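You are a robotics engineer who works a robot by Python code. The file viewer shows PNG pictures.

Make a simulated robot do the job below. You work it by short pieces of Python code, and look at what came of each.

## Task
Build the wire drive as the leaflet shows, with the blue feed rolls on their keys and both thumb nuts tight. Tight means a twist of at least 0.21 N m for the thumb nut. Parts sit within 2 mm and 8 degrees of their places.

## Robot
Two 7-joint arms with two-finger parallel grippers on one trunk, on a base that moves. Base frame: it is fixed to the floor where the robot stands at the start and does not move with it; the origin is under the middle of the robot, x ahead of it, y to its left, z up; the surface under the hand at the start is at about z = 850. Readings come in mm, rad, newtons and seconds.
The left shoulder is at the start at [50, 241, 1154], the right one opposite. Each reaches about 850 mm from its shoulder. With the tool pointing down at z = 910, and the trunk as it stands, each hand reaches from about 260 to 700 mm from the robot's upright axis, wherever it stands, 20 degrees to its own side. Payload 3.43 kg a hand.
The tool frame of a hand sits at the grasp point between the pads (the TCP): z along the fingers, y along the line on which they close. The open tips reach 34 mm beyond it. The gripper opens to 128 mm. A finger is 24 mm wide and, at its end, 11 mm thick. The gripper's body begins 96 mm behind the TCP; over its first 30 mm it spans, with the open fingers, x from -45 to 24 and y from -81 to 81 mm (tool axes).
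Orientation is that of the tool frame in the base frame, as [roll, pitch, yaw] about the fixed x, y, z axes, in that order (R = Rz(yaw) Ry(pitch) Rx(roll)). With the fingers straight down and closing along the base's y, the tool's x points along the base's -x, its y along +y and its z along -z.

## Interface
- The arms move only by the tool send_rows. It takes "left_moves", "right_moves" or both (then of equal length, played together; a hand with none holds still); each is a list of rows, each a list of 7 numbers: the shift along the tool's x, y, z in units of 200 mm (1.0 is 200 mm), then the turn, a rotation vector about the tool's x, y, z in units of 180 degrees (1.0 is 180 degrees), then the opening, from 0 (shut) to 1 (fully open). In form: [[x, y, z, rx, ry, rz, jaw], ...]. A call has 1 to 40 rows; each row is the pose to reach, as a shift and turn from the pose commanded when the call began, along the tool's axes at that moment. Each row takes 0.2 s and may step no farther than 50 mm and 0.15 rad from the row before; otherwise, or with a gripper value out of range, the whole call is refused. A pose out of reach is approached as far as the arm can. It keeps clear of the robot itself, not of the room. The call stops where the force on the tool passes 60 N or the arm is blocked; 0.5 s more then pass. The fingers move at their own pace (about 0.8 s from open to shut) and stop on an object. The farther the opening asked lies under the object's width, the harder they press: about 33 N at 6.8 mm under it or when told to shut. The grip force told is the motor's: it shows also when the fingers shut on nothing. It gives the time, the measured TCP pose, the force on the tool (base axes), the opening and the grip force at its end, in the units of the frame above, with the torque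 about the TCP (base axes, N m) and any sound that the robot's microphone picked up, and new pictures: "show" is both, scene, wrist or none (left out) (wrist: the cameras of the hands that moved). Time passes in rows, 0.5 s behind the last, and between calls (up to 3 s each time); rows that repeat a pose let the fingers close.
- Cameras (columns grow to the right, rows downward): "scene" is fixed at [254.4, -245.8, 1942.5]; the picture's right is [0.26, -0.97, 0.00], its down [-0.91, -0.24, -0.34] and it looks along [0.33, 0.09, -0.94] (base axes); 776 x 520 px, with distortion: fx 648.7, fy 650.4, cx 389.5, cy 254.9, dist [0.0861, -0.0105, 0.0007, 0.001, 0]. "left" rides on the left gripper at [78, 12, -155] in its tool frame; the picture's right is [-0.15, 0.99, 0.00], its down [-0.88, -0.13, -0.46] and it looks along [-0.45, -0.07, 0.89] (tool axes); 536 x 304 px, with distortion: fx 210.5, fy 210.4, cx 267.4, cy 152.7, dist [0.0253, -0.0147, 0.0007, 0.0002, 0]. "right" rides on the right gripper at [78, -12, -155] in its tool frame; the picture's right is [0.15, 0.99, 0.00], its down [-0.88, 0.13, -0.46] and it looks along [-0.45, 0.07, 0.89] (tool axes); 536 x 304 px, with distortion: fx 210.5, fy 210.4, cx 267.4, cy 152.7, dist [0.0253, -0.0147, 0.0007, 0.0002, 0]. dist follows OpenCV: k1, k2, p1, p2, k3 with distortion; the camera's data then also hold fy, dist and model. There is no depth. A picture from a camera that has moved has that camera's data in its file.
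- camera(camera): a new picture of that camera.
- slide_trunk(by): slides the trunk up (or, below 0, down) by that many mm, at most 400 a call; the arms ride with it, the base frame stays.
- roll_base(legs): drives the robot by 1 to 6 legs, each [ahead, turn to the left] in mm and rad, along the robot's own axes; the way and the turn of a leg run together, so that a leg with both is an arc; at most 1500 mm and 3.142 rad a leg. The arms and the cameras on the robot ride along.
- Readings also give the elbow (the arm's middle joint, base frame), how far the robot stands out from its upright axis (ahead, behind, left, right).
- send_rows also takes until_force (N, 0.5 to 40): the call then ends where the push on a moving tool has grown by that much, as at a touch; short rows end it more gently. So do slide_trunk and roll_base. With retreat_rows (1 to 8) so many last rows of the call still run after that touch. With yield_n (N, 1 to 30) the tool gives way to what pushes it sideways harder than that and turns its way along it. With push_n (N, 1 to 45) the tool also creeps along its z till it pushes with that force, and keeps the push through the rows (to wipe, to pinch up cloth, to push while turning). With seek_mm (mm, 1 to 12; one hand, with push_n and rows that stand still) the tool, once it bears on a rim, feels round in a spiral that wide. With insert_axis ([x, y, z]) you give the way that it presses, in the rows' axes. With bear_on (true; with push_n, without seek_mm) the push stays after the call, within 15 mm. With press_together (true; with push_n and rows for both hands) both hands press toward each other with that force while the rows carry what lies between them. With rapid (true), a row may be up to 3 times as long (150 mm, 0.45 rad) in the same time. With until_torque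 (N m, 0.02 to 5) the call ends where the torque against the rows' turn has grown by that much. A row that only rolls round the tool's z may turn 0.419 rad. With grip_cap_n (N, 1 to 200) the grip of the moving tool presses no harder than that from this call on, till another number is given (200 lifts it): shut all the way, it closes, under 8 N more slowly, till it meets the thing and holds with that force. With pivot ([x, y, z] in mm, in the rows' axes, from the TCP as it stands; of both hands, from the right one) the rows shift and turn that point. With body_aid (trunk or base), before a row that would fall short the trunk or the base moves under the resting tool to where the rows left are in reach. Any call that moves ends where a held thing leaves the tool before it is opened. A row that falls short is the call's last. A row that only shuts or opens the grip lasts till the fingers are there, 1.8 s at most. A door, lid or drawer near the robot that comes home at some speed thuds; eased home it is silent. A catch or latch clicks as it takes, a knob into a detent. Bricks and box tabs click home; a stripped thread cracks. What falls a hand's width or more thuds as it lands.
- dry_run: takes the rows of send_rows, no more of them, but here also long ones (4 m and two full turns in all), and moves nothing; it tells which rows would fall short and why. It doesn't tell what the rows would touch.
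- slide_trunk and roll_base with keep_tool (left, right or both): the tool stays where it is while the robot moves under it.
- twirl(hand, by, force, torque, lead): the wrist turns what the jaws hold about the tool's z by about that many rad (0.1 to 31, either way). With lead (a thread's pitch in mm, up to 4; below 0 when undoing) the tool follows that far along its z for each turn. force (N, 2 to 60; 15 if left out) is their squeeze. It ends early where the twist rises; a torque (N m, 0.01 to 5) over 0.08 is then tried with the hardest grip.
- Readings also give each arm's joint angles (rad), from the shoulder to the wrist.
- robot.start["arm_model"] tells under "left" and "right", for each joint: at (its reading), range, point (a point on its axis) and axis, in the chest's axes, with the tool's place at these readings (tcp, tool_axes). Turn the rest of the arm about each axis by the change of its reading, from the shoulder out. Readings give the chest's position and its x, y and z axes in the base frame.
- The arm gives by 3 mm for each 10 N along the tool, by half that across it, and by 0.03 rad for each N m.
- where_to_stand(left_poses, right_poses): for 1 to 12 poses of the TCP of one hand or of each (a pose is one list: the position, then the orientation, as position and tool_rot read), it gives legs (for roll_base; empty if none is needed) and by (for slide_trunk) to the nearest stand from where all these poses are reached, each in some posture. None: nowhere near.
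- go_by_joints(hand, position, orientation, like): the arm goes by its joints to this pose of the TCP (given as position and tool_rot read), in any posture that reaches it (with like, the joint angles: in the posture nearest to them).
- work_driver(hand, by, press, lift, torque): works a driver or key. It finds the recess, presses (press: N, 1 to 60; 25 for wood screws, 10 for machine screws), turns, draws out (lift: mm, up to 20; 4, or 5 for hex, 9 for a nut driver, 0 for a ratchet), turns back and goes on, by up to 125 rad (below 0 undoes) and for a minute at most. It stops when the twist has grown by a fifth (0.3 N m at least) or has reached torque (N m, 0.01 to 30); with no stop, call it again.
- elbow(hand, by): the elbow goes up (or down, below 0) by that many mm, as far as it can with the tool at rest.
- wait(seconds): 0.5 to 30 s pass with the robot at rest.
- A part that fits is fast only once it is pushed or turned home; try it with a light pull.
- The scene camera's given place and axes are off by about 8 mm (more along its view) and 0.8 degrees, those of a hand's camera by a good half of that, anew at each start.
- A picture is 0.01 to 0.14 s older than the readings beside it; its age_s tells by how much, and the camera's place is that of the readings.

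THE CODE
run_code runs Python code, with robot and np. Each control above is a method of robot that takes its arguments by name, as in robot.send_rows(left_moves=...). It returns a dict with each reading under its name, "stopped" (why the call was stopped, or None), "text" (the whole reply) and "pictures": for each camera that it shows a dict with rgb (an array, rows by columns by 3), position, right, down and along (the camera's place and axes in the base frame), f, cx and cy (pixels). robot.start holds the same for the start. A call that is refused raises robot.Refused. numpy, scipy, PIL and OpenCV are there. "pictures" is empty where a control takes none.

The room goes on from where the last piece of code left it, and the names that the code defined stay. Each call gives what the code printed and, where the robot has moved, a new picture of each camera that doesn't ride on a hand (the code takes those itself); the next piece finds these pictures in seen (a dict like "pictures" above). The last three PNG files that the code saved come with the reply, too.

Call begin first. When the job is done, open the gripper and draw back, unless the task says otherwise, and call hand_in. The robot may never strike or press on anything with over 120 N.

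Request:
begin()

```text
The code runs in /workdir/runs/start0.
time: 0.0
left_position: [293.3, 84.7, 1136.8]
left_tool_rot: [3.141, -0.001, -3.14]
left_ft_force: [0.3, -1.2, 0.1]
left_moment: [0.02, 0.01, -0.03]
left_opening: 128.0
left_gripper_force: 0.1
left_joint angles: [1.988, 0.485, -1.225, 2.005, -0.984, 1.866, -1.466]
left_elbow: [306.8, 369.9, 1275.5]
right_position: [328.9, -173.4, 1143.8]
right_tool_rot: [-3.141, 0.0, 3.141]
right_ft_force: [0.7, -0.4, 0.3]
right_moment: [0.0, 0.01, 0.03]
right_opening: 128.0
right_gripper_force: 0.0
right_joint angles: [1.916, 0.735, -1.168, 1.99, -1.033, 2.011, -1.712]
right_elbow: [275.3, -436.1, 1242.5]
trunk travel left (down, up): [-325.0, 76.0]
robot x, y, heading: [2.6, 1.0, -0.001]
stands out: [375.0, 280.0, 434.0, 503.0]
chest position: [-0.7, -0.7, 1154.1]
chest axes: [[1.0, 0.0, 0.0], [0.0, 1.0, 0.0], [0.0, 0.0, 1.0]]
at 0 s; pictures: scene
```

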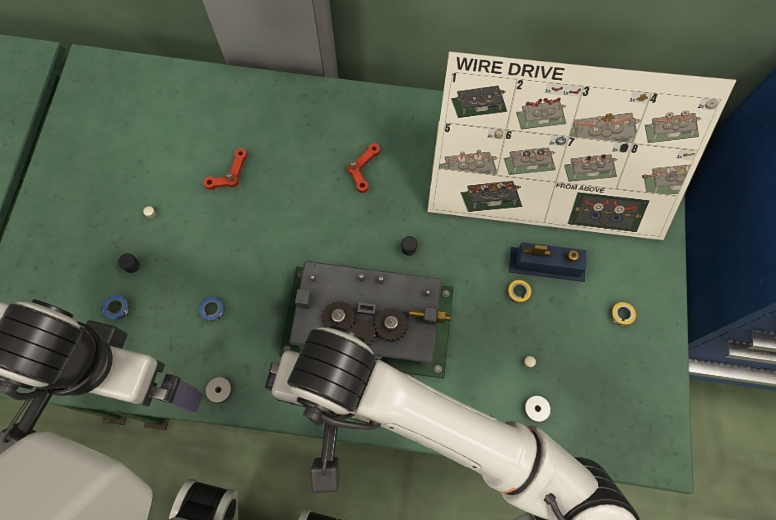

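```python
import numpy as np, cv2, json, os
from PIL import Image
print(robot.start.keys())
print(robot.start['arm_model'])
for c in ['scene','left','right']:
    r=robot.camera(camera=c)
    p=r['pictures'][c]
    print(c,{k:v for k,v in p.items() if k!='rgb'})
    im=Image.fromarray(p['rgb'])
    im.resize((im.width*2,im.height*2),Image.LANCZOS).save(f'{c}.png')
print(os.getcwd(), os.listdir('.'))
```

```text
dict_keys(['stopped', 'text', 'time', 'left_position', 'left_tool_rot', 'left_ft_force', 'left_moment', 'left_opening', 'left_gripper_force', 'left_joint angles', 'left_elbow', 'right_position', 'right_tool_rot', 'right_ft_force', 'right_moment', 'right_opening', 'right_gripper_force', 'right_joint angles', 'right_elbow', 'trunk travel left (down, up)', 'robot x, y, heading', 'stands out', 'chest position', 'chest axes', 'pictures', 'arm_model'])
{'left': {'at': [1.9881, 0.4859, -1.22505, 2.00469, -0.98384, 1.86646, -1.4659], 'range': [[-1.15192, 2.96706], [-0.40143, 2.56563], [-2.56563, 2.56563], [0.03491, 2.51327], [-2.86234, 2.86234], [-2.00713, 2.00713], [-3.00197, 3.00197]], 'point': [[50.0, 176.7, 0.0], [50.0, 241.1, 0.0], [125.2, 284.6, 33.3], [305.9, 369.3, 120.9], [313.2, 279.4, 159.5], [292.7, 85.4, 219.1], [292.8, 85.4, 164.1]], 'axis': [[0.0, -1.0, 0.0], [-0.4053, 0.0, 0.9142], [-0.8084, -0.467, -0.3584], [0.526, -0.2997, -0.7959], [0.1001, 0.9512, -0.292], [0.9945, -0.1044, 0.0008], [-0.0007, 0.0007, 1.0]], 'slides': [False, False, False, False, False, False, False], 'tcp': [292.9, 85.2, -16.9], 'tool_axes': [[-1.0, -0.0003, -0.0007], [-0.0003, 1.0, -0.0007], [0.0007, -0.0007, -1.0]]}, 'right': {'at': [1.91585, 0.73531, -1.16832, 1.9888, -1.03306, 2.00992, -1.71147], 'range': [[-1.15192, 2.96706], [-0.40143, 2.56563], [-2.56563, 2.56563], [0.03491, 2.51327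], [-2.86234, 2.86234], [-2.00713, 2.00713], [-3.00197, 3.00197]], 'point': [[50.0, -176.8, 0.0], [50.0, -241.2, 0.0], [114.9, -303.5, 23.3], [275.3, -435.5, 89.3], [303.8, -356.2, 139.5], [329.6, -173.4, 226.3], [329.7, -173.4, 171.3]], 'axis': [[0.0, -1.0, 0.0], [0.3383, 0.0, -0.941], [0.6979, -0.6709, 0.2509], [-0.5585, -0.2904, 0.777], [0.1265, 0.8959, 0.4258], [-0.9902, 0.1399, -0.0002], [0.0003, 0.0006, -1.0]], 'slides': [False, False, False, False, False, False, False], 'tcp': [329.7, -173.3, -9.7], 'tool_axes': [[-1.0, -0.0003, -0.0003], [-0.0003, 1.0, 0.0006], [0.0003, 0.0006, -1.0]]}}
scene {'position': array([ 254.4, -245.8, 1942.5]), 'right': array([ 0.2571, -0.9664,  0.    ]), 'down': array([-0.9077, -0.2415, -0.3432]), 'along': array([ 0.3317,  0.0882, -0.9393]), 'f': 648.7, 'cx': 389.5, 'cy': 254.9, 'fy': 650.4, 'dist': array([ 0.0861, -0.0105,  0.0007,  0.001 ,  0.    ]), 'model': 'radial', 'age_s': 0.021}
left {'position': array([ 215.1,   97.2, 1291.4]), 'right': array([1.457e-01, 9.894e-01, 2.000e-04]), 'down': array([ 0.8802, -0.1297,  0.4566]), 'along': array([ 0.4517, -0.0663, -0.8897]), 'f': 210.5, 'cx': 267.4, 'cy': 152.7, 'fy': 210.4, 'dist': array([ 0.0253, -0.0147,  0.0007,  0.0002,  0.    ]), 'model': 'radial', 'age_s': 0.024}
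right {'position': array([ 252.6, -185.8, 1299.1]), 'right': array([-1.454e-01,  9.894e-01,  2.000e-04]), 'down': array([0.8804, 0.1293, 0.4563]), 'along': array([ 0.4514,  0.0664, -0.8898]), 'f': 210.5, 'cx': 267.4, 'cy': 152.7, 'fy': 210.4, 'dist': array([ 0.0253, -0.0147,  0.0007,  0.0002,  0.    ]), 'model': 'radial', 'age_s': 0.043}
/workdir/runs/start0 ['now.json', '.link', '.new', '.mark', 'scene.png', '.shown', 'printed.txt', 'left.png', 'pics', 'right.png']
at 0 s; pictures: scene.png, left.png, right.png
```

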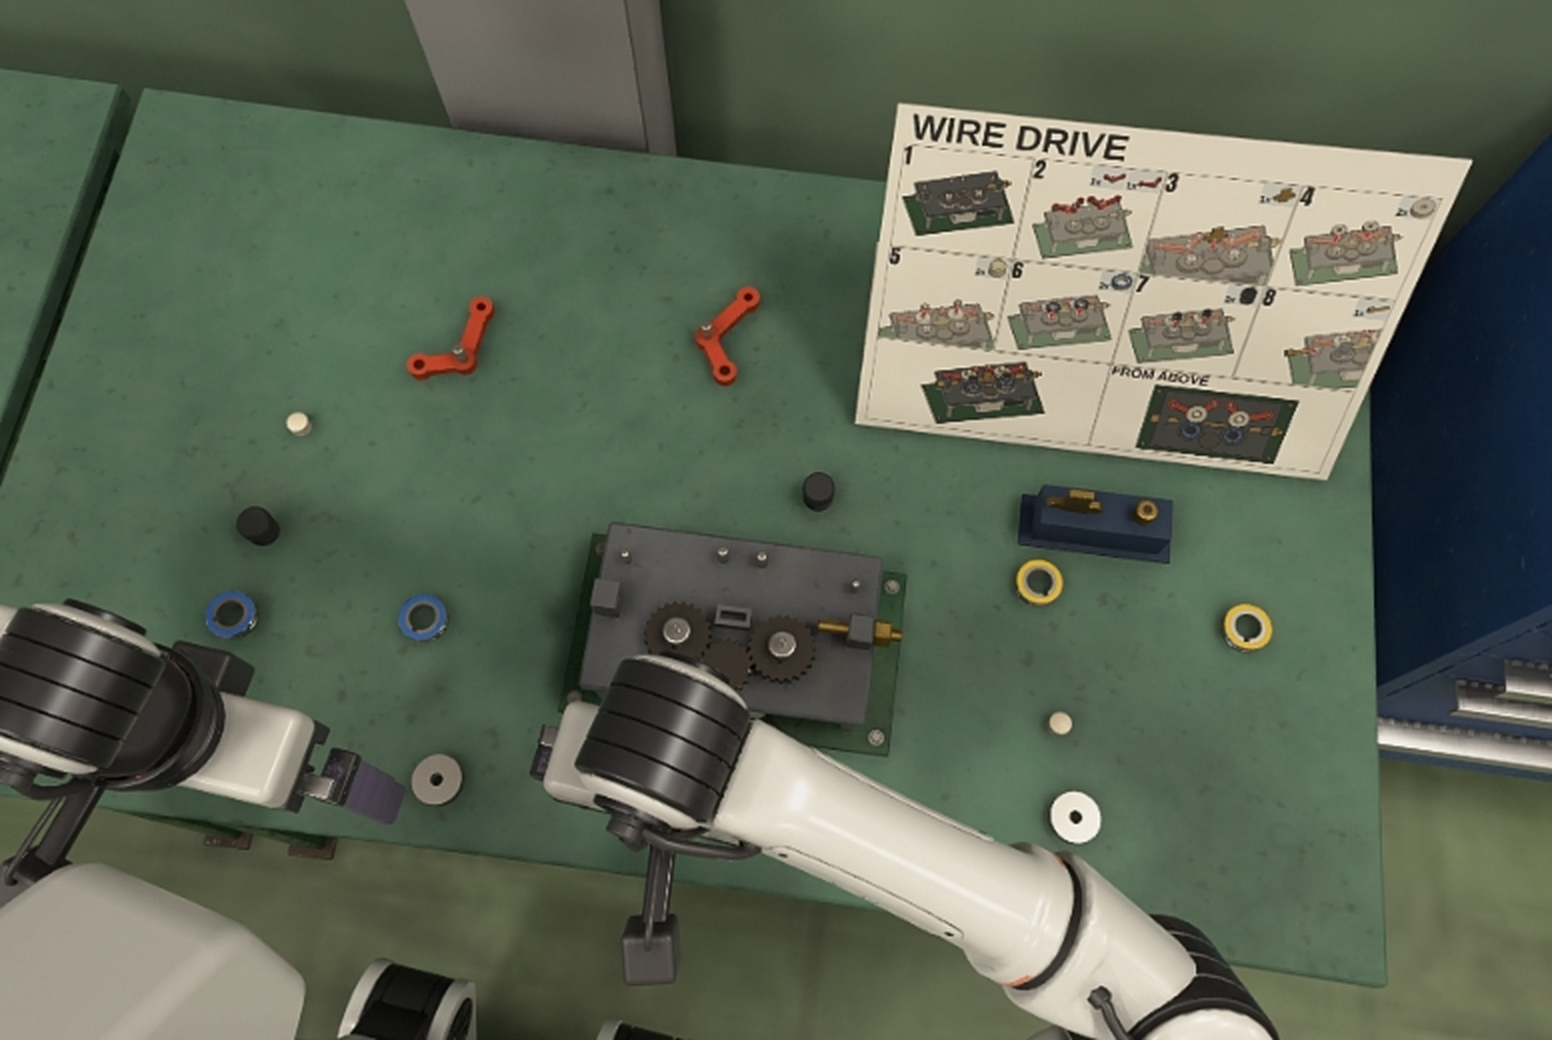

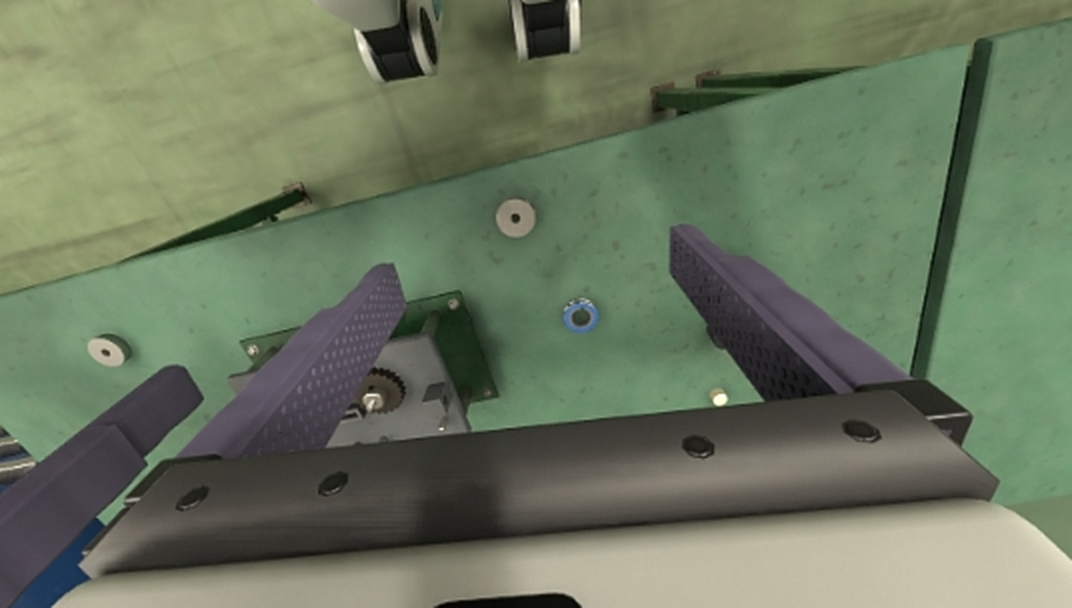

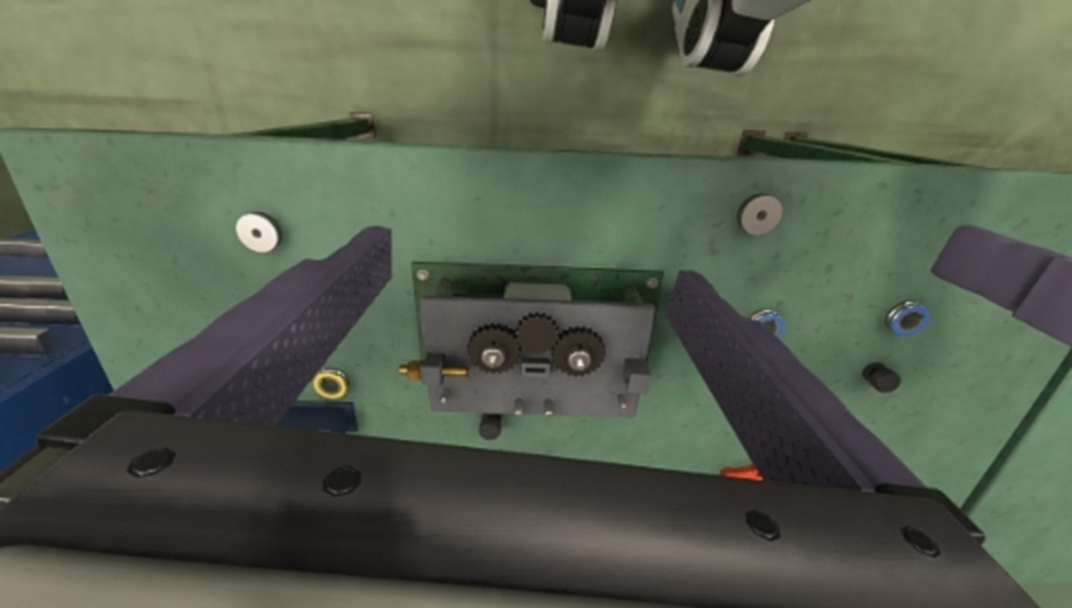

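```python
def crop(rgb,x0,y0,x1,y1,s,name):
    im=Image.fromarray(rgb[y0:y1,x0:x1])
    im.resize((im.width*s,im.height*s),Image.BICUBIC).save(name)
acc=[]
for i in range(8):
    acc.append(robot.camera(camera='scene')['pictures']['scene']['rgb'].astype(float))
sc=np.mean(acc,0).astype(np.uint8)
print(np.std(acc,0).mean())
crop(sc,420,40,745,245,5,'a.png')
crop(sc,270,230,660,430,4,'b.png')
print(os.listdir('pics'))
```

```text
0.6906436332297803
['001_scene.png', '004_right.png', '009_scene.png', '004_right.json', '000_scene.png', '010_scene.png', '000_left.json', '011_scene.png', '006_scene.png', '000_left.png', '003_left.json', '009_scene.json', '002_scene.png', '007_scene.png', '011_scene.json', '000_scene.json', '005_scene.png', '005_scene.json', '000_right.png', '006_scene.json', '007_scene.json', '008_scene.png', '010_scene.json', '002_scene.json', '012_scene.png', '008_scene.json', '003_left.png', '001_scene.json', '000_right.json', '012_scene.json']
at 0 s; pictures: a.png, b.png
```

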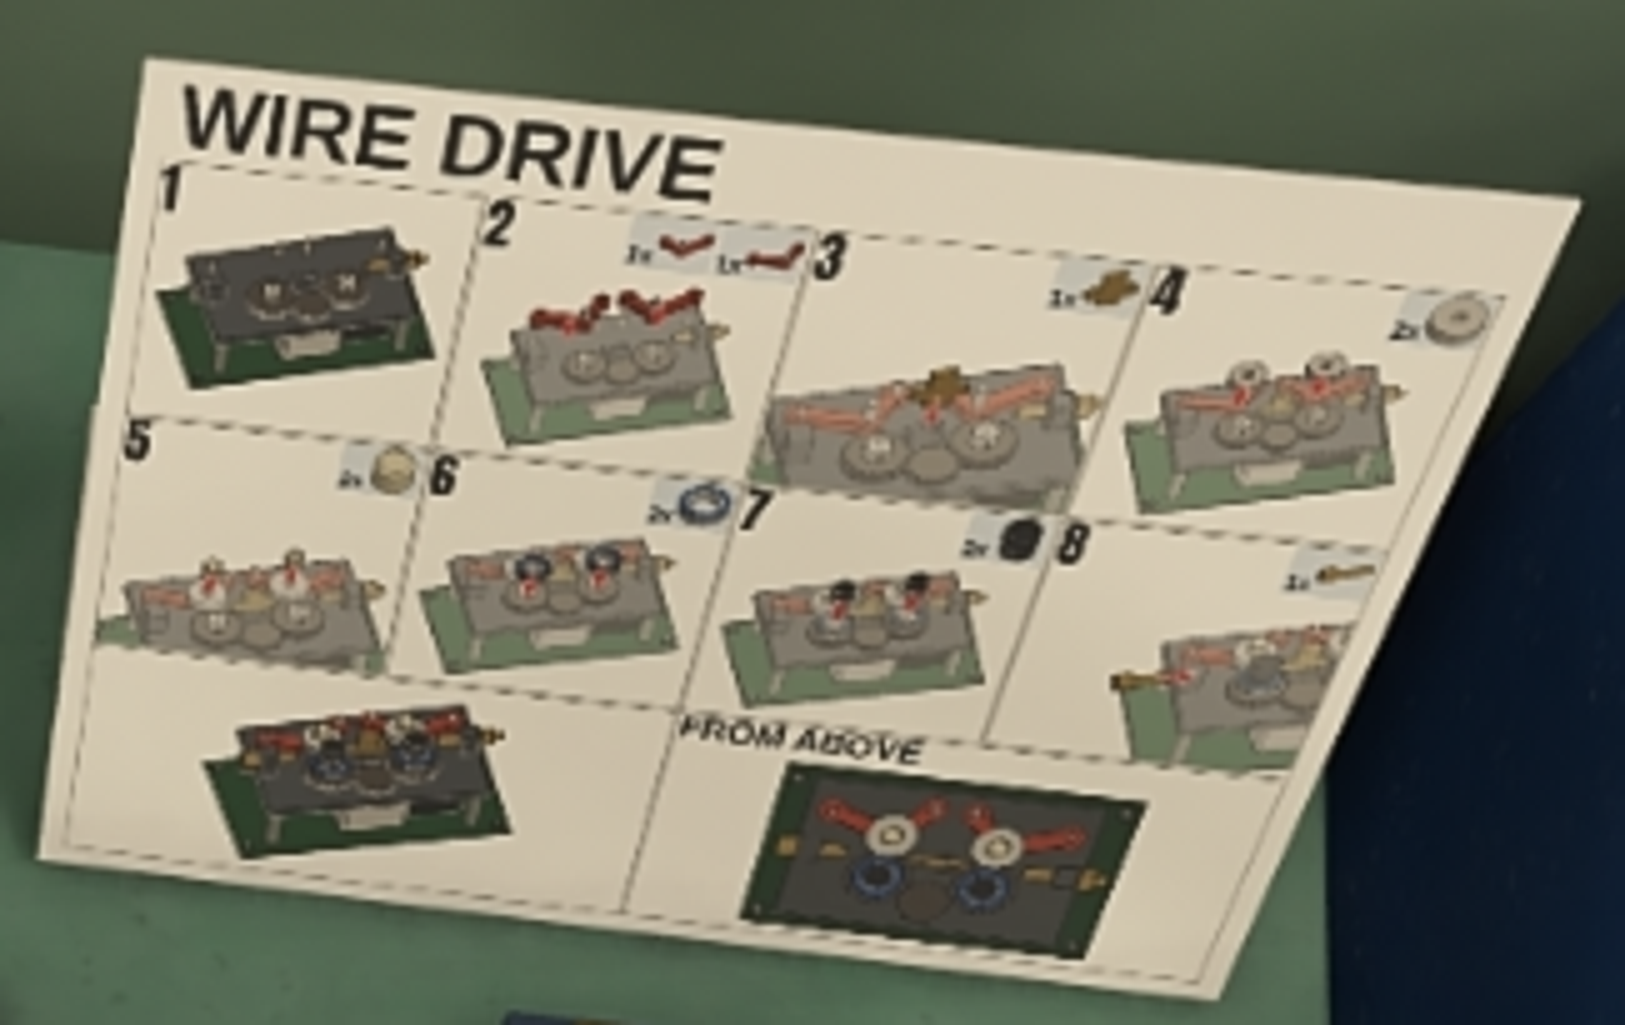

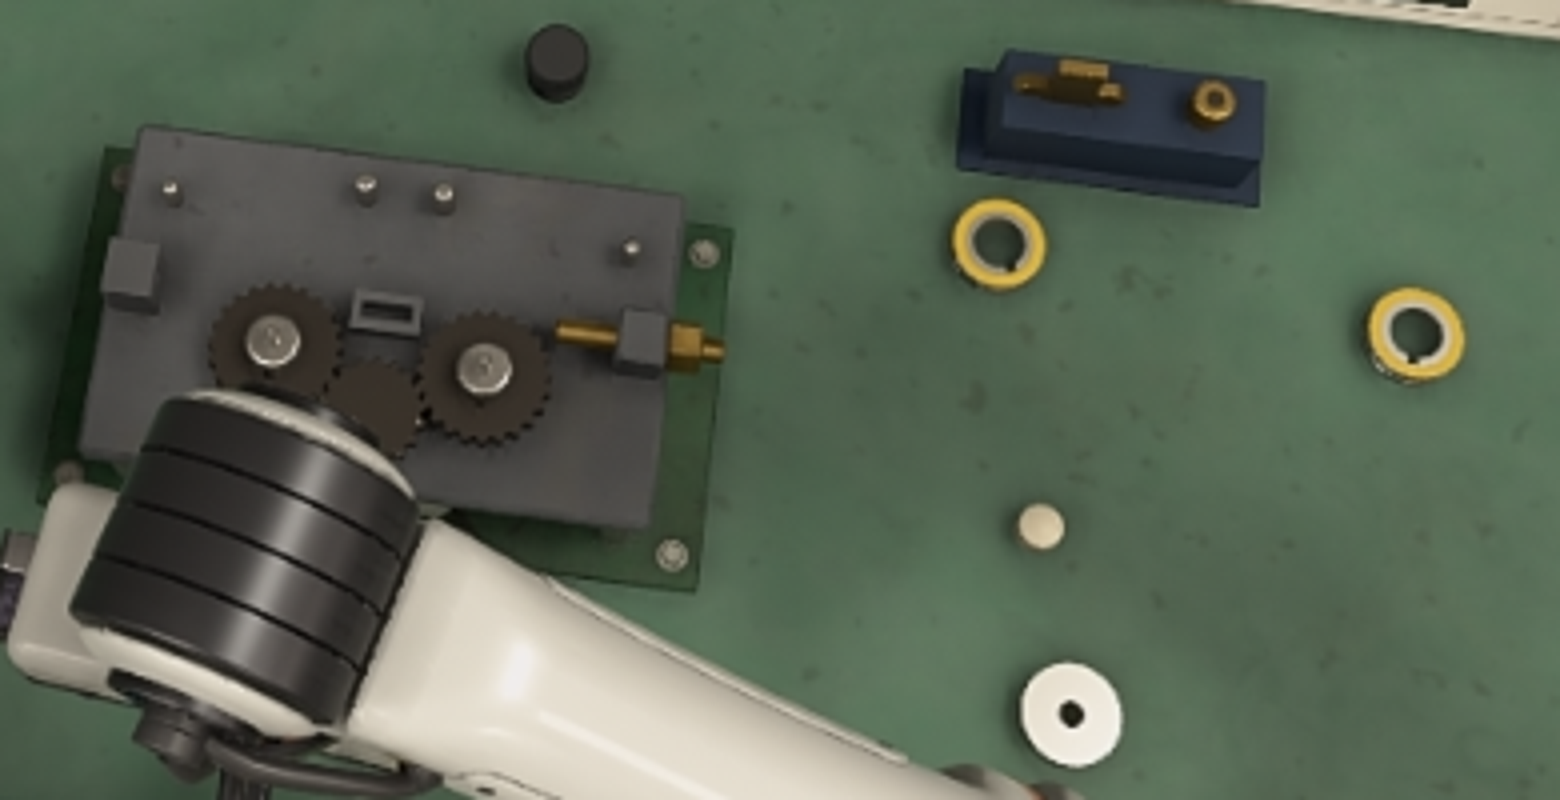

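```python
lib = r'''
import numpy as np, cv2, json, os, pickle
from PIL import Image, ImageDraw
from scipy.spatial.transform import Rotation as Rot
from scipy.optimize import least_squares
np.set_printoptions(precision=2,suppress=True,linewidth=160)
def Kof(p): return np.array([[p['f'],0,p['cx']],[0,p.get('fy',p['f']),p['cy']],[0,0,1.]])
def Rof(p):
    R=np.array([p['right'],p['down'],p['along']]).T
    u,s,vt=np.linalg.svd(R); return u@vt
def ray(p,uv):
    uv=np.array(uv,float).reshape(-1,1,2)
    n=cv2.undistortPoints(uv,Kof(p),np.array(p['dist'],float)).reshape(-1,2)
    d=np.c_[n,np.ones(len(n))]@Rof(p).T
    return d/np.linalg.norm(d,axis=1)[:,None]
def onz(p,uv,z):
    d=ray(p,uv); o=np.array(p['position'])
    t=(z-o[2])/d[:,2]
    r=o+d*t[:,None]
    return r[0] if len(r)==1 else r
def proj(p,X):
    X=np.array(X,float).reshape(-1,3)
    c=(X-np.array(p['position']))@Rof(p)
    x=c[:,0]/c[:,2]; y=c[:,1]/c[:,2]
    k1,k2,p1,p2,k3=p['dist']; r2=x*x+y*y
    f=1+k1*r2+k2*r2*r2+k3*r2**3
    xd=x*f+2*p1*x*y+p2*(r2+2*x*x); yd=y*f+p1*(r2+2*y*y)+2*p2*x*y
    r=np.c_[p['f']*xd+p['cx'],p.get('fy',p['f'])*yd+p['cy']]
    return r[0] if len(r)==1 else r
def tri(obs):
    A=np.zeros((3,3));b=np.zeros(3)
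    for p,uv in obs:
        d=ray(p,uv)[0]; M=np.eye(3)-np.outer(d,d); A+=M; b+=M@np.array(p['position'])
    X=np.linalg.solve(A,b)
    return X,np.array([np.linalg.norm(proj(p,X)-np.array(uv)) for p,uv in obs])
def crop(rgb,x0,y0,x1,y1,s,name,grid=0,gamma=1):
    a=rgb[y0:y1,x0:x1]
    if gamma!=1: a=(255*(a/255.)**gamma).astype(np.uint8)
    im=Image.fromarray(a)
    im=im.resize((im.width*s,im.height*s),Image.BICUBIC)
    if grid:
        d=ImageDraw.Draw(im)
        for x in range((x0//grid+1)*grid,x1,grid):
            X=(x-x0+.5)*s; d.line([X,0,X,8],fill=(255,255,0)); d.text((X+2,8),str(x),fill=(255,255,0))
            for y in range((y0//grid+1)*grid,y1,grid):
                Y=(y-y0+.5)*s; d.point([X,Y],fill=(255,0,255)); d.ellipse([X-1,Y-1,X+1,Y+1],fill=(255,0,255))
        for y in range((y0//grid+1)*grid,y1,grid):
            Y=(y-y0+.5)*s; d.line([0,Y,8,Y],fill=(255,255,0)); d.text((10,Y-5),str(y),fill=(255,255,0))
    if name: im.save(name)
    return im
def rpy2R(a): return Rot.from_euler('xyz',a).as_matrix()
def R2rpy(R): return Rot.from_matrix(R).as_euler('xyz')
def Rz(a): return Rot.from_euler('z',a,degrees=True).as_matrix()
def Ry(a): return Rot.from_euler('y',a,degrees=True).as_matrix()
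def Rx(a): return Rot.from_euler('x',a,degrees=True).as_matrix()
RD=np.diag([-1.,1,-1])
'''
open('lib.py','w').write(lib); exec(lib)
S=robot.start['pictures']['scene']
for n,uv,z in [('armL',(230,180),856),('armR',(353,168),856),('capL',(149,212),862),('nutL',(128,262),870),('blue1',(115,308),862),('blue2',(211,309),862),('discL',(218,390),860),('nutR',(409,245),870),('guide',(541,249),900),('inlet',(573,255),900),('y1',(520,290),862),('y2',(624,313),862),('capR',(530,361),862),('discR',(538,408),860),('shaftL',(338,315),920),('shaftR',(391,322),920),('leafBL',(428,212),850),('leafBR',(664,239),850),('tableFR',(693,492),850),('tableF',(200,423),850),('baseFR',(444,377),854),('baseBR',(453,287),854),('baseBL',(296,267),854)]:
    print(n,onz(S,uv,z))
Rp=robot.start['pictures']['right']
print(tri([(S,(338,315)),(Rp,(290,181))]),tri([(S,(391,322)),(Rp,(246,179))]),tri([(S,(538,408)),(Rp,(128,116.5))]),tri([(S,(218,390)),(Rp,(381,107))]))
print(robot.start['text'])
```

```text
armL [704.46 179.47 856.  ]
armR [787.43 -33.3  856.  ]
capL [604.02 294.58 862.  ]
nutL [504.17 289.35 870.  ]
blue1 [423.66 281.77 862.  ]
blue2 [462.55 125.54 862.  ]
discL [337.51  66.98 860.  ]
nutR [ 659.98 -173.64  870.  ]
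guide [ 699.43 -395.13  900.  ]
inlet [ 702.53 -449.04  900.  ]
y1 [ 631.7  -379.29  862.  ]
y2 [ 637.15 -555.68  862.  ]
capR [ 515.   -418.18  862.  ]
discR [ 443.87 -444.46  860.  ]
shaftL [494.01 -95.66 920.  ]
shaftR [ 504.85 -181.69  920.  ]
leafBL [ 739.19 -189.99  850.  ]
leafBR [ 795.07 -607.81  850.  ]
tableFR [ 385.29 -695.3   850.  ]
tableF [281.85  79.33 850.  ]
baseFR [ 453.44 -286.76  854.  ]
baseBR [ 609.66 -266.46  854.  ]
baseBL [574.19  10.69 854.  ]
(array([ 488.31, -102.19,  946.19]), array([1.72, 1.35])) (array([ 497.01, -188.41,  947.67]), array([3.23, 2.53])) (array([ 432.69, -444.99,  878.92]), array([5.87, 4.69])) (array([336.35,  68.8 , 855.72]), array([1.05, 0.85]))
time: 0.0
left_position: [293.3, 84.7, 1136.8]
left_tool_rot: [3.141, -0.001, -3.14]
left_ft_force: [0.3, -1.2, 0.1]
left_moment: [0.02, 0.01, -0.03]
left_opening: 128.0
left_gripper_force: 0.1
left_joint angles: [1.988, 0.485, -1.225, 2.005, -0.984, 1.866, -1.466]
left_elbow: [306.8, 369.9, 1275.5]
right_position: [328.9, -173.4, 1143.8]
right_tool_rot: [-3.141, 0.0, 3.141]
right_ft_force: [0.7, -0.4, 0.3]
right_moment: [0.0, 0.01, 0.03]
right_opening: 128.0
right_gripper_force: 0.0
right_joint angles: [1.916, 0.735, -1.168, 1.99, -1.033, 2.011, -1.712]
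right_elbow: [275.3, -436.1, 1242.5]
trunk travel left (down, up): [-325.0, 76.0]
robot x, y, heading: [2.6, 1.0, -0.001]
stands out: [375.0, 280.0, 434.0, 503.0]
chest position: [-0.7, -0.7, 1154.1]
chest axes: [[1.0, 0.0, 0.0], [0.0, 1.0, 0.0], [0.0, 0.0, 1.0]]
at 0 s; pictures: none, as the robot has not moved
```

```python
lib2 = r'''
ST={}
def upd(r):
    for k,v in r.items():
        if k not in('pictures',): ST[k]=v
    return r
def pose(h): return np.array(ST[h+'_position'],float), rpy2R(ST[h+'_tool_rot'])
JAW=globals().get('JAW',{'left':1.0,'right':1.0})
def brief(r,h):
    print(f"t={r.get('time')} {h} p={r[h+'_position']} rpy={np.round(np.degrees(r[h+'_tool_rot']),1)} F={r[h+'_ft_force']} M={r[h+'_moment']} op={r[h+'_opening']} gf={r[h+'_gripper_force']} stop={r['stopped']}")
    ex=[l for l in r['text'].split('\n') if not l.startswith(('time','left_','right_','trunk travel','robot x','stands out','chest'))]
    if ex: print('   >>',' | '.join(ex))
def mkrows(h,p1,R1,jaw=None,step=25,astep=0.12,hold=0,ease=True):
    p0,R0=pose(h)
    if p1 is None: p1=p0
    if R1 is None: R1=R0
    d=R0.T@(np.array(p1,float)-p0); rv=Rot.from_matrix(R0.T@R1).as_rotvec()
    n=max(1,int(np.ceil(np.linalg.norm(d)/step)),int(np.ceil(np.linalg.norm(rv)/astep)))
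    j=JAW[h] if jaw is None else jaw/128.
    rows=[list(d*i/n/200)+list(rv*i/n/np.pi)+[j] for i in range(1,n+1)]
    rows+= [rows[-1]]*hold
    return [[float(x) for x in r] for r in rows],j
def send(h,rows,quiet=False,**kw):
    r=upd(robot.send_rows(**{h+'_moves':rows},**kw)); JAW[h]=rows[-1][6]
    if not quiet or r['stopped']: brief(r,h)
    return r
def move(h,p1=None,R1=None,jaw=None,step=25,astep=0.12,hold=0,quiet=False,**kw):
    rows,j=mkrows(h,p1,R1,jaw,step,astep,hold)
    while len(rows)>40:
        r=send(h,rows[:30],quiet=True,**kw)
        if r['stopped']: return r
        rows,j=mkrows(h,p1,R1,jaw,step,astep,hold)
    return send(h,rows,quiet=quiet,**kw)
def rel(h,d,jaw=None,step=25,hold=0,quiet=False,rv=None,astep=0.12,**kw):
    p0,R0=pose(h)
    R1=R0 if rv is None else Rot.from_rotvec(np.radians(rv)).as_matrix()@R0
    return move(h,p0+np.array(d,float),R1,jaw,step,astep,hold,quiet,**kw)
def grip(h,mm,n=2,quiet=False,**kw):
    return send(h,[[0,0,0,0,0,0,mm/128.]]*n,quiet=quiet,**kw)
def dry(h,p1,R1):
    p0,R0=pose(h)
    d=R0.T@(np.array(p1,float)-p0); rv=Rot.from_matrix(R0.T@R1).as_rotvec()
    r=robot.dry_run(**{h+'_moves':[[float(x) for x in list(d/200)+list(rv/np.pi)+[JAW[h]]]]})
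    print(r['text']); return r
PICS=globals().get('PICS',{})
def snap(h,name=None,n=3):
    ps=[robot.camera(camera=h)['pictures'][h] for i in range(n)]
    p=dict(ps[-1]); p['rgb']=np.mean([q['rgb'].astype(float) for q in ps],0).round().astype(np.uint8)
    if h!='scene':
        p['tcp'],p['R']=pose(h); p['hand']=h; p['op']=ST[h+'_opening']
    if name: PICS[name]=p
    return p
def show(p,name='a.png',s=2,gamma=1,grid=0):
    H,W=p['rgb'].shape[:2]; crop(p['rgb'],0,0,W,H,s,name,grid,gamma)
'''
open('lib2.py','w').write(lib2); exec(lib2)
upd(robot.start)
BL=onz(S,(428,212),853);BR=onz(S,(664,239),853)
for z in (950,1000,1050,1100):
    a=onz(S,(449,52),z);b=onz(S,(736,80),z);print(z,a,b,np.linalg.norm(a-b),np.linalg.norm(a-BL),np.linalg.norm(b-BR),np.dot(a-BL,BR-BL)/420,np.dot(b-BR,BR-BL)/420)
print(np.linalg.norm(BL-BR))
r=dry('right',[400,-400,1130],RD)
print(r.keys())
```

```text
950 [1011.92 -156.28  950.  ] [1075.35 -654.9   950.  ] 502.6406126384496 292.68813803325673 301.8461652286569 2.7712844904996317 85.09366980753612
1000 [ 973.76 -160.79 1000.  ] [1033.99 -634.29 1000.  ] 477.31866741736906 279.49927581336175 283.1221414608754 2.1815758508415017 59.159462086177285
1050 [ 935.6 -165.3 1050. ] [ 992.64 -613.68 1050.  ] 451.99672219628854 280.2262382085787 280.1350153897729 1.5918672111833436 33.22525436481851
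1100 [ 897.43 -169.81 1100.  ] [ 951.28 -593.07 1100.  ] 426.67477697520786 294.76608411821576 293.36589278468455 1.0021585715252024 7.29104664345966
420.38278629242564
every row is in reach
dict_keys(['stopped', 'text', 'every row is in reach', 'pictures'])
at 0 s; pictures: scene
```

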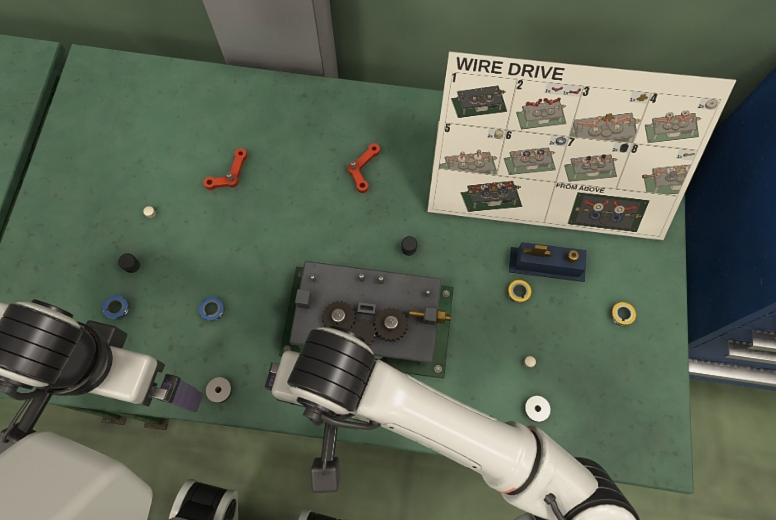

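```python
TL=onz(S,(449,52),1110);TR=onz(S,(736,80),1110)
lu=(BR-BL)/np.linalg.norm(BR-BL); lv=(TL+TR-BL-BR)/2; lv-=lu*(lv@lu); lv/=np.linalg.norm(lv); ln=np.cross(lu,lv)
print(lu,lv,ln)
Rl=np.array([-lv,-lu,-ln]).T; print(np.linalg.det(Rl))
def lp(u,v,d): return BL+lu*u+lv*v+ln*d
r=move('right',[450,-380,1150],RD)
for u,v in [(100,220),(320,220),(210,160)]:
    print(lp(u,v,80)); dry('right',lp(u,v,80),Rl)
sc=snap('scene','s1',6)
crop(sc['rgb'],270,240,470,390,7,'b.png',gamma=0.7)
```

```text
[ 0.13 -0.99  0.  ] [0.5  0.07 0.86] [-0.85 -0.11  0.51]
1.0
t=2.5 right p=[451.6, -379.8, 1150.9] rpy=[ 179.9   -0.1 -180. ] F=[-0.2, 0.1, -0.5] M=[-0.04, 0.0, -0.02] op=128.0 gf=0.1 stop=None
   >> right joints allow a turn about the tool's z of: [5.76, -0.349]
[ 793.76 -283.56 1083.11]
every row is in reach
[ 822.92 -501.61 1083.11]
right hand would fall short: row 1 (row 1: joint 7 at its end (1 is at the shoulder); short by 210.0 mm and 0.559 rad; no clear posture reaches the last pose from here; it does with the base 100.0 mm ahead and 0.0 to the left; with body_aid the robot looks for a place from which the rows are in reach)
[ 778.09 -396.63 1031.45]
every row is in reach
at 2 s; pictures: scene, b.png
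```

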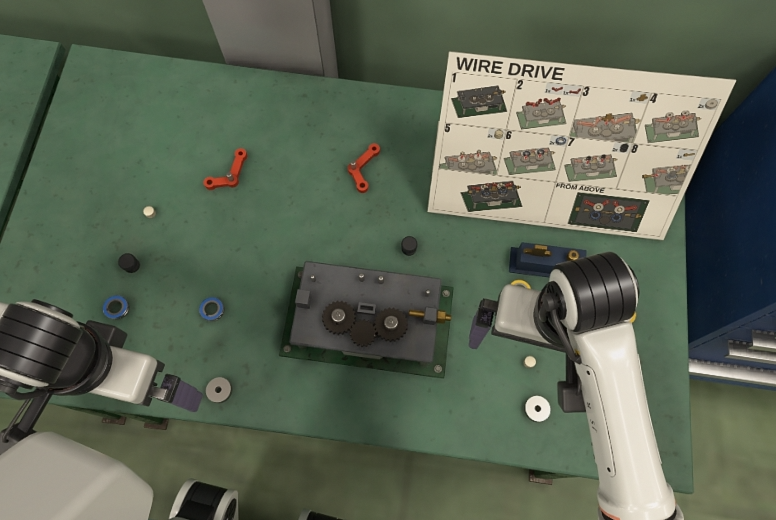

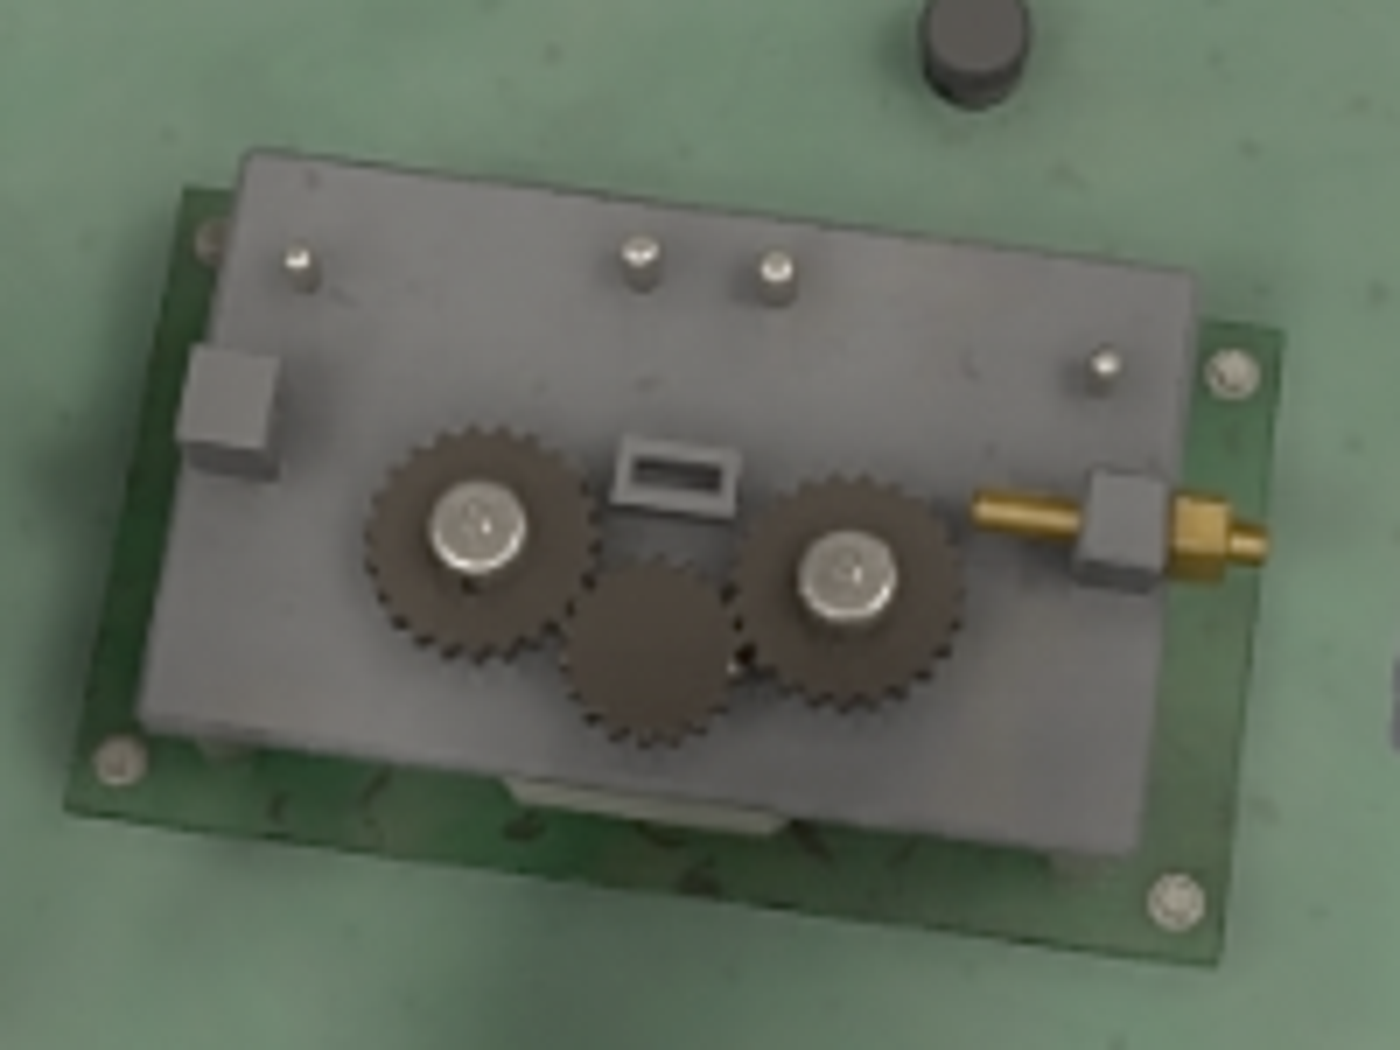

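```python
def rect(p,u0,u1,v0,v1,s,name):
    us=np.arange(u0,u1,1/s); vs=np.arange(v1,v0,-1/s)
    U,V=np.meshgrid(us,vs)
    X=BL+U.reshape(-1,1)*lu+V.reshape(-1,1)*lv
    uv=proj(p,X).astype(np.float32).reshape(U.shape+(2,))
    im=cv2.remap(p['rgb'],uv[...,0],uv[...,1],cv2.INTER_LANCZOS4)
    Image.fromarray(im).save(name)
dry('right',lp(140,270,200),Rl)
r=move('right',lp(140,270,200),Rl)
r=move('right',lp(140,250,90),Rl,step=15)
p=snap('right','leaf1',5); show(p,'a.png',3)
print(ST['right_joint angles'])
```

```text
every row is in reach
t=5.4 right p=[720.8, -333.8, 1185.3] rpy=[-179.5   59.5 -172. ] F=[-0.1, -1.0, 0.1] M=[-0.01, 0.02, 0.01] op=128.0 gf=0.0 stop=None
   >> right joints allow a turn about the tool's z of: [5.76, -0.175]
t=7.5 right p=[805.0, -320.9, 1116.1] rpy=[ 179.5   59.5 -172.7] F=[0.2, -0.3, -0.2] M=[0.02, 0.01, -0.01] op=128.0 gf=0.1 stop=None
   >> right joints allow a turn about the tool's z of: [5.934, 0.0]
[1.735, 0.614, -1.602, 0.862, -1.663, 0.677, -2.96]
at 7 s; pictures: scene, a.png
```

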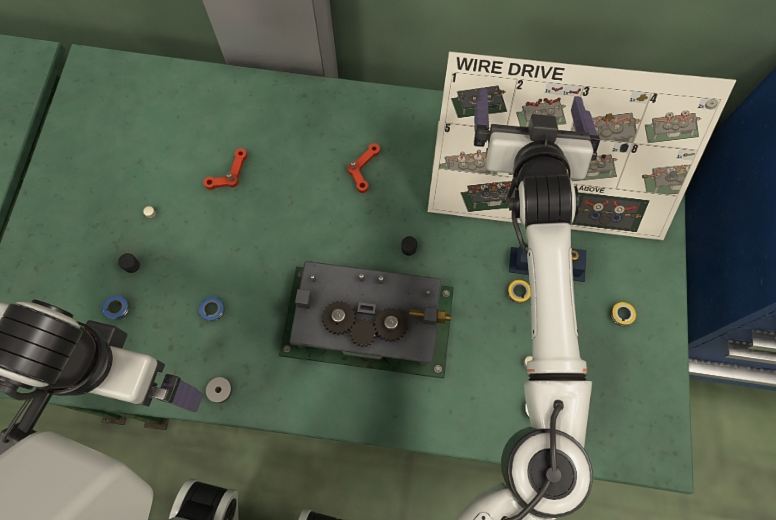

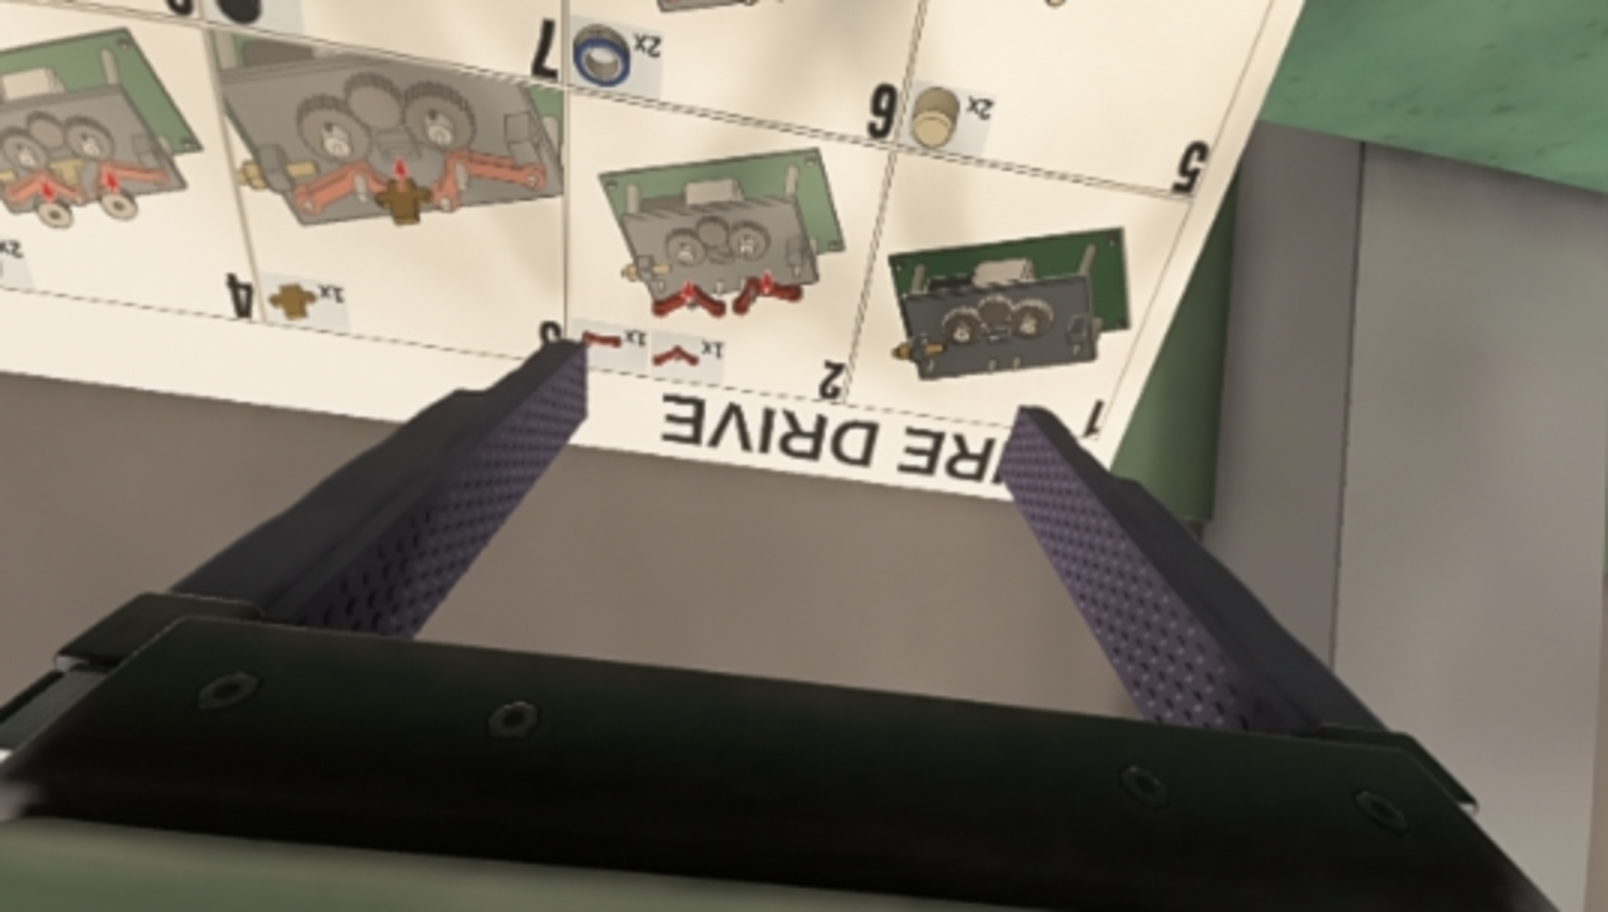

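```python
rect(p,0,420,130,290,4,'c.png')
r=move('right',lp(160,260,170),Rl)
r=move('right',lp(160,240,170),Rl@Rz(90))
r=move('right',lp(160,220,170),Rl@Rz(180))
Rl2=Rl@Rz(180)
print(ST['right_joint angles'])
for u,v in [(160,150),(270,150),(370,150),(370,80),(260,80),(110,80)]:
    print(lp(u,v,70)); dry('right',lp(u,v,70),Rl2)
```

```text
t=8.8 right p=[746.8, -351.0, 1163.9] rpy=[ 179.5   59.5 -172.7] F=[0.1, 0.3, -0.4] M=[-0.03, -0.02, 0.02] op=128.0 gf=0.2 stop=None
   >> right joints allow a turn about the tool's z of: [5.934, -0.175]
t=12.1 right p=[733.1, -352.0, 1145.5] rpy=[121.    0.3  97.5] F=[0.4, -0.1, 0.4] M=[-0.01, 0.01, -0.02] op=128.0 gf=0.1 stop=None
   >> right joints allow a turn about the tool's z of: [4.363, -1.745]
t=15.2 right p=[726.0, -353.5, 1128.6] rpy=[-179.6  -59.8    7.3] F=[-0.1, 0.6, 0.3] M=[-0.03, 0.01, 0.0] op=128.0 gf=0.0 stop=None
   >> right joints allow a turn about the tool's z of: [2.618, -3.316]
[1.686, 0.934, -1.436, 1.337, -1.887, 0.808, 0.377]
[ 774.95 -346.61 1017.75]
every row is in reach
[ 789.54 -455.63 1017.75]
every row is in reach
[ 802.79 -554.75 1017.75]
right hand would fall short: row 1 (row 1: the arm is stretched; short by 53.0 mm and 0.0 rad; no clear posture reaches the last pose from here; it does with the base 100.0 mm ahead and 0.0 to the left; with body_aid the robot looks for a place from which the rows are in reach)
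[ 767.5  -559.47  957.48]
right hand would fall short: row 1 (row 1: the arm is stretched; short by 22.0 mm and 0.0 rad; no clear posture reaches the last pose from here; it does with the base 100.0 mm ahead and 0.0 to the left; with body_aid the robot looks for a place from which the rows are in reach)
[ 752.92 -450.44  957.48]
every row is in reach
[ 733.04 -301.77  957.48]
every row is in reach
at 15 s; pictures: scene, c.png
```

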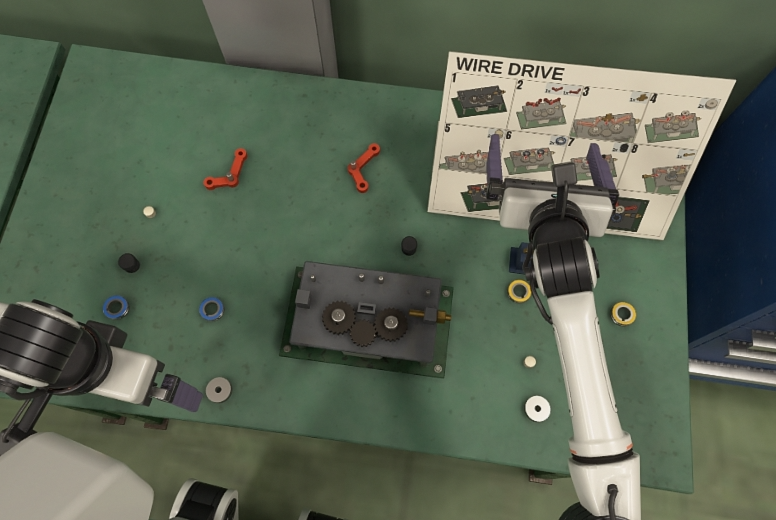

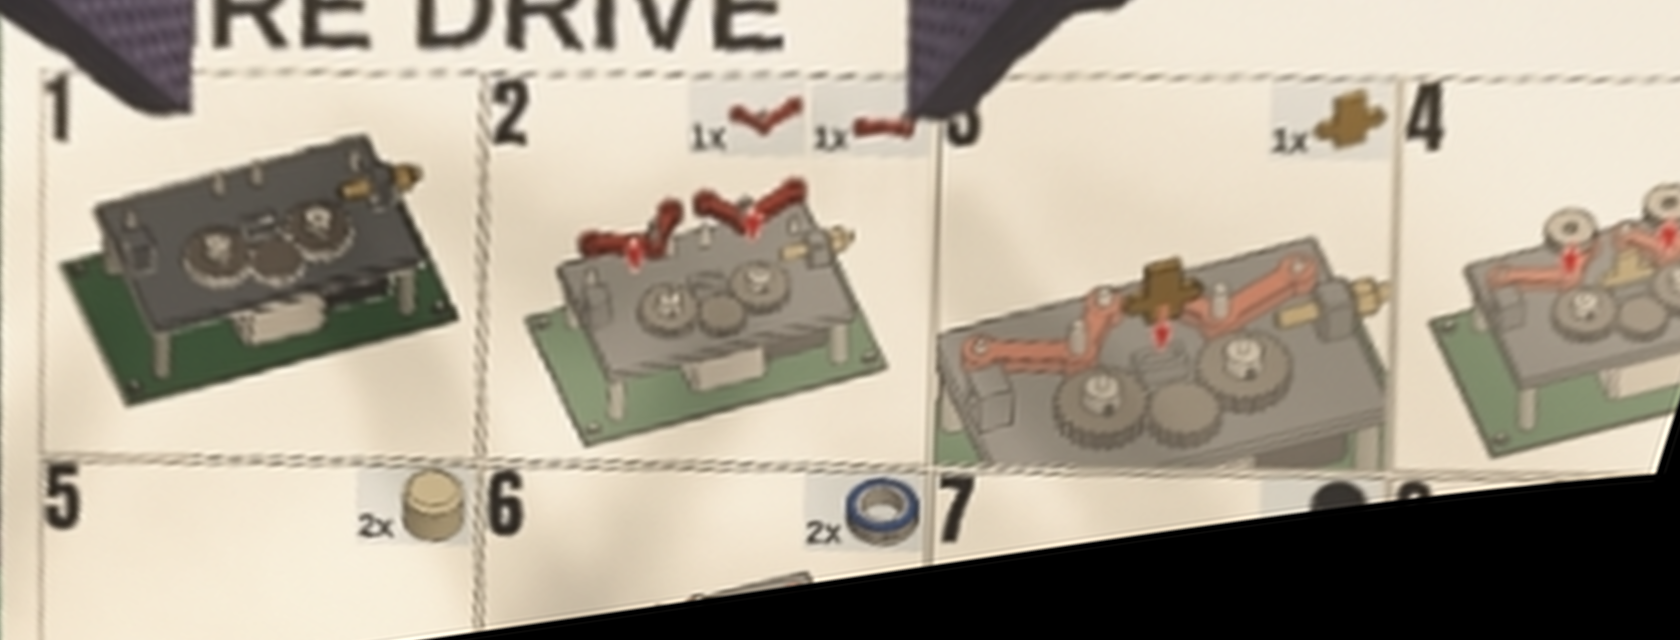

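```python
r=move('right',lp(160,100,120),Rl2,quiet=True)
r=move('right',lp(110,75,72),Rl2,step=15); pa=snap('right','leaf2',5)
r=move('right',lp(300,80,72),Rl2,step=20); pb=snap('right','leaf3',5)
r=move('right',lp(300,150,72),Rl2,step=20); pc=snap('right','leaf4',5)
rect(pa,0,230,60,190,7,'a.png'); rect(pb,190,420,60,190,7,'b.png'); rect(pc,190,420,130,280,7,'c.png')
```

```text
t=18.4 right p=[731.5, -302.0, 953.1] rpy=[180.  -59.5   7.8] F=[0.1, -0.2, 0.3] M=[0.0, -0.01, 0.01] op=128.0 gf=0.1 stop=None
   >> right joints allow a turn about the tool's z of: [3.316, -4.887]
t=20.9 right p=[755.1, -491.9, 960.0] rpy=[-179.8  -59.4    7.3] F=[0.3, -0.9, -1.6] M=[-0.01, -0.01, 0.03] op=128.0 gf=0.1 stop=None
   >> right joints allow a turn about the tool's z of: [4.189, -2.443]
t=22.1 right p=[791.4, -483.9, 1019.0] rpy=[180.  -59.4   7.4] F=[-0.5, -0.4, -0.8] M=[0.02, 0.04, -0.02] op=128.0 gf=0.0 stop=None
   >> right joints allow a turn about the tool's z of: [3.665, -2.269]
at 22 s; pictures: scene, a.png, b.png, c.png
```

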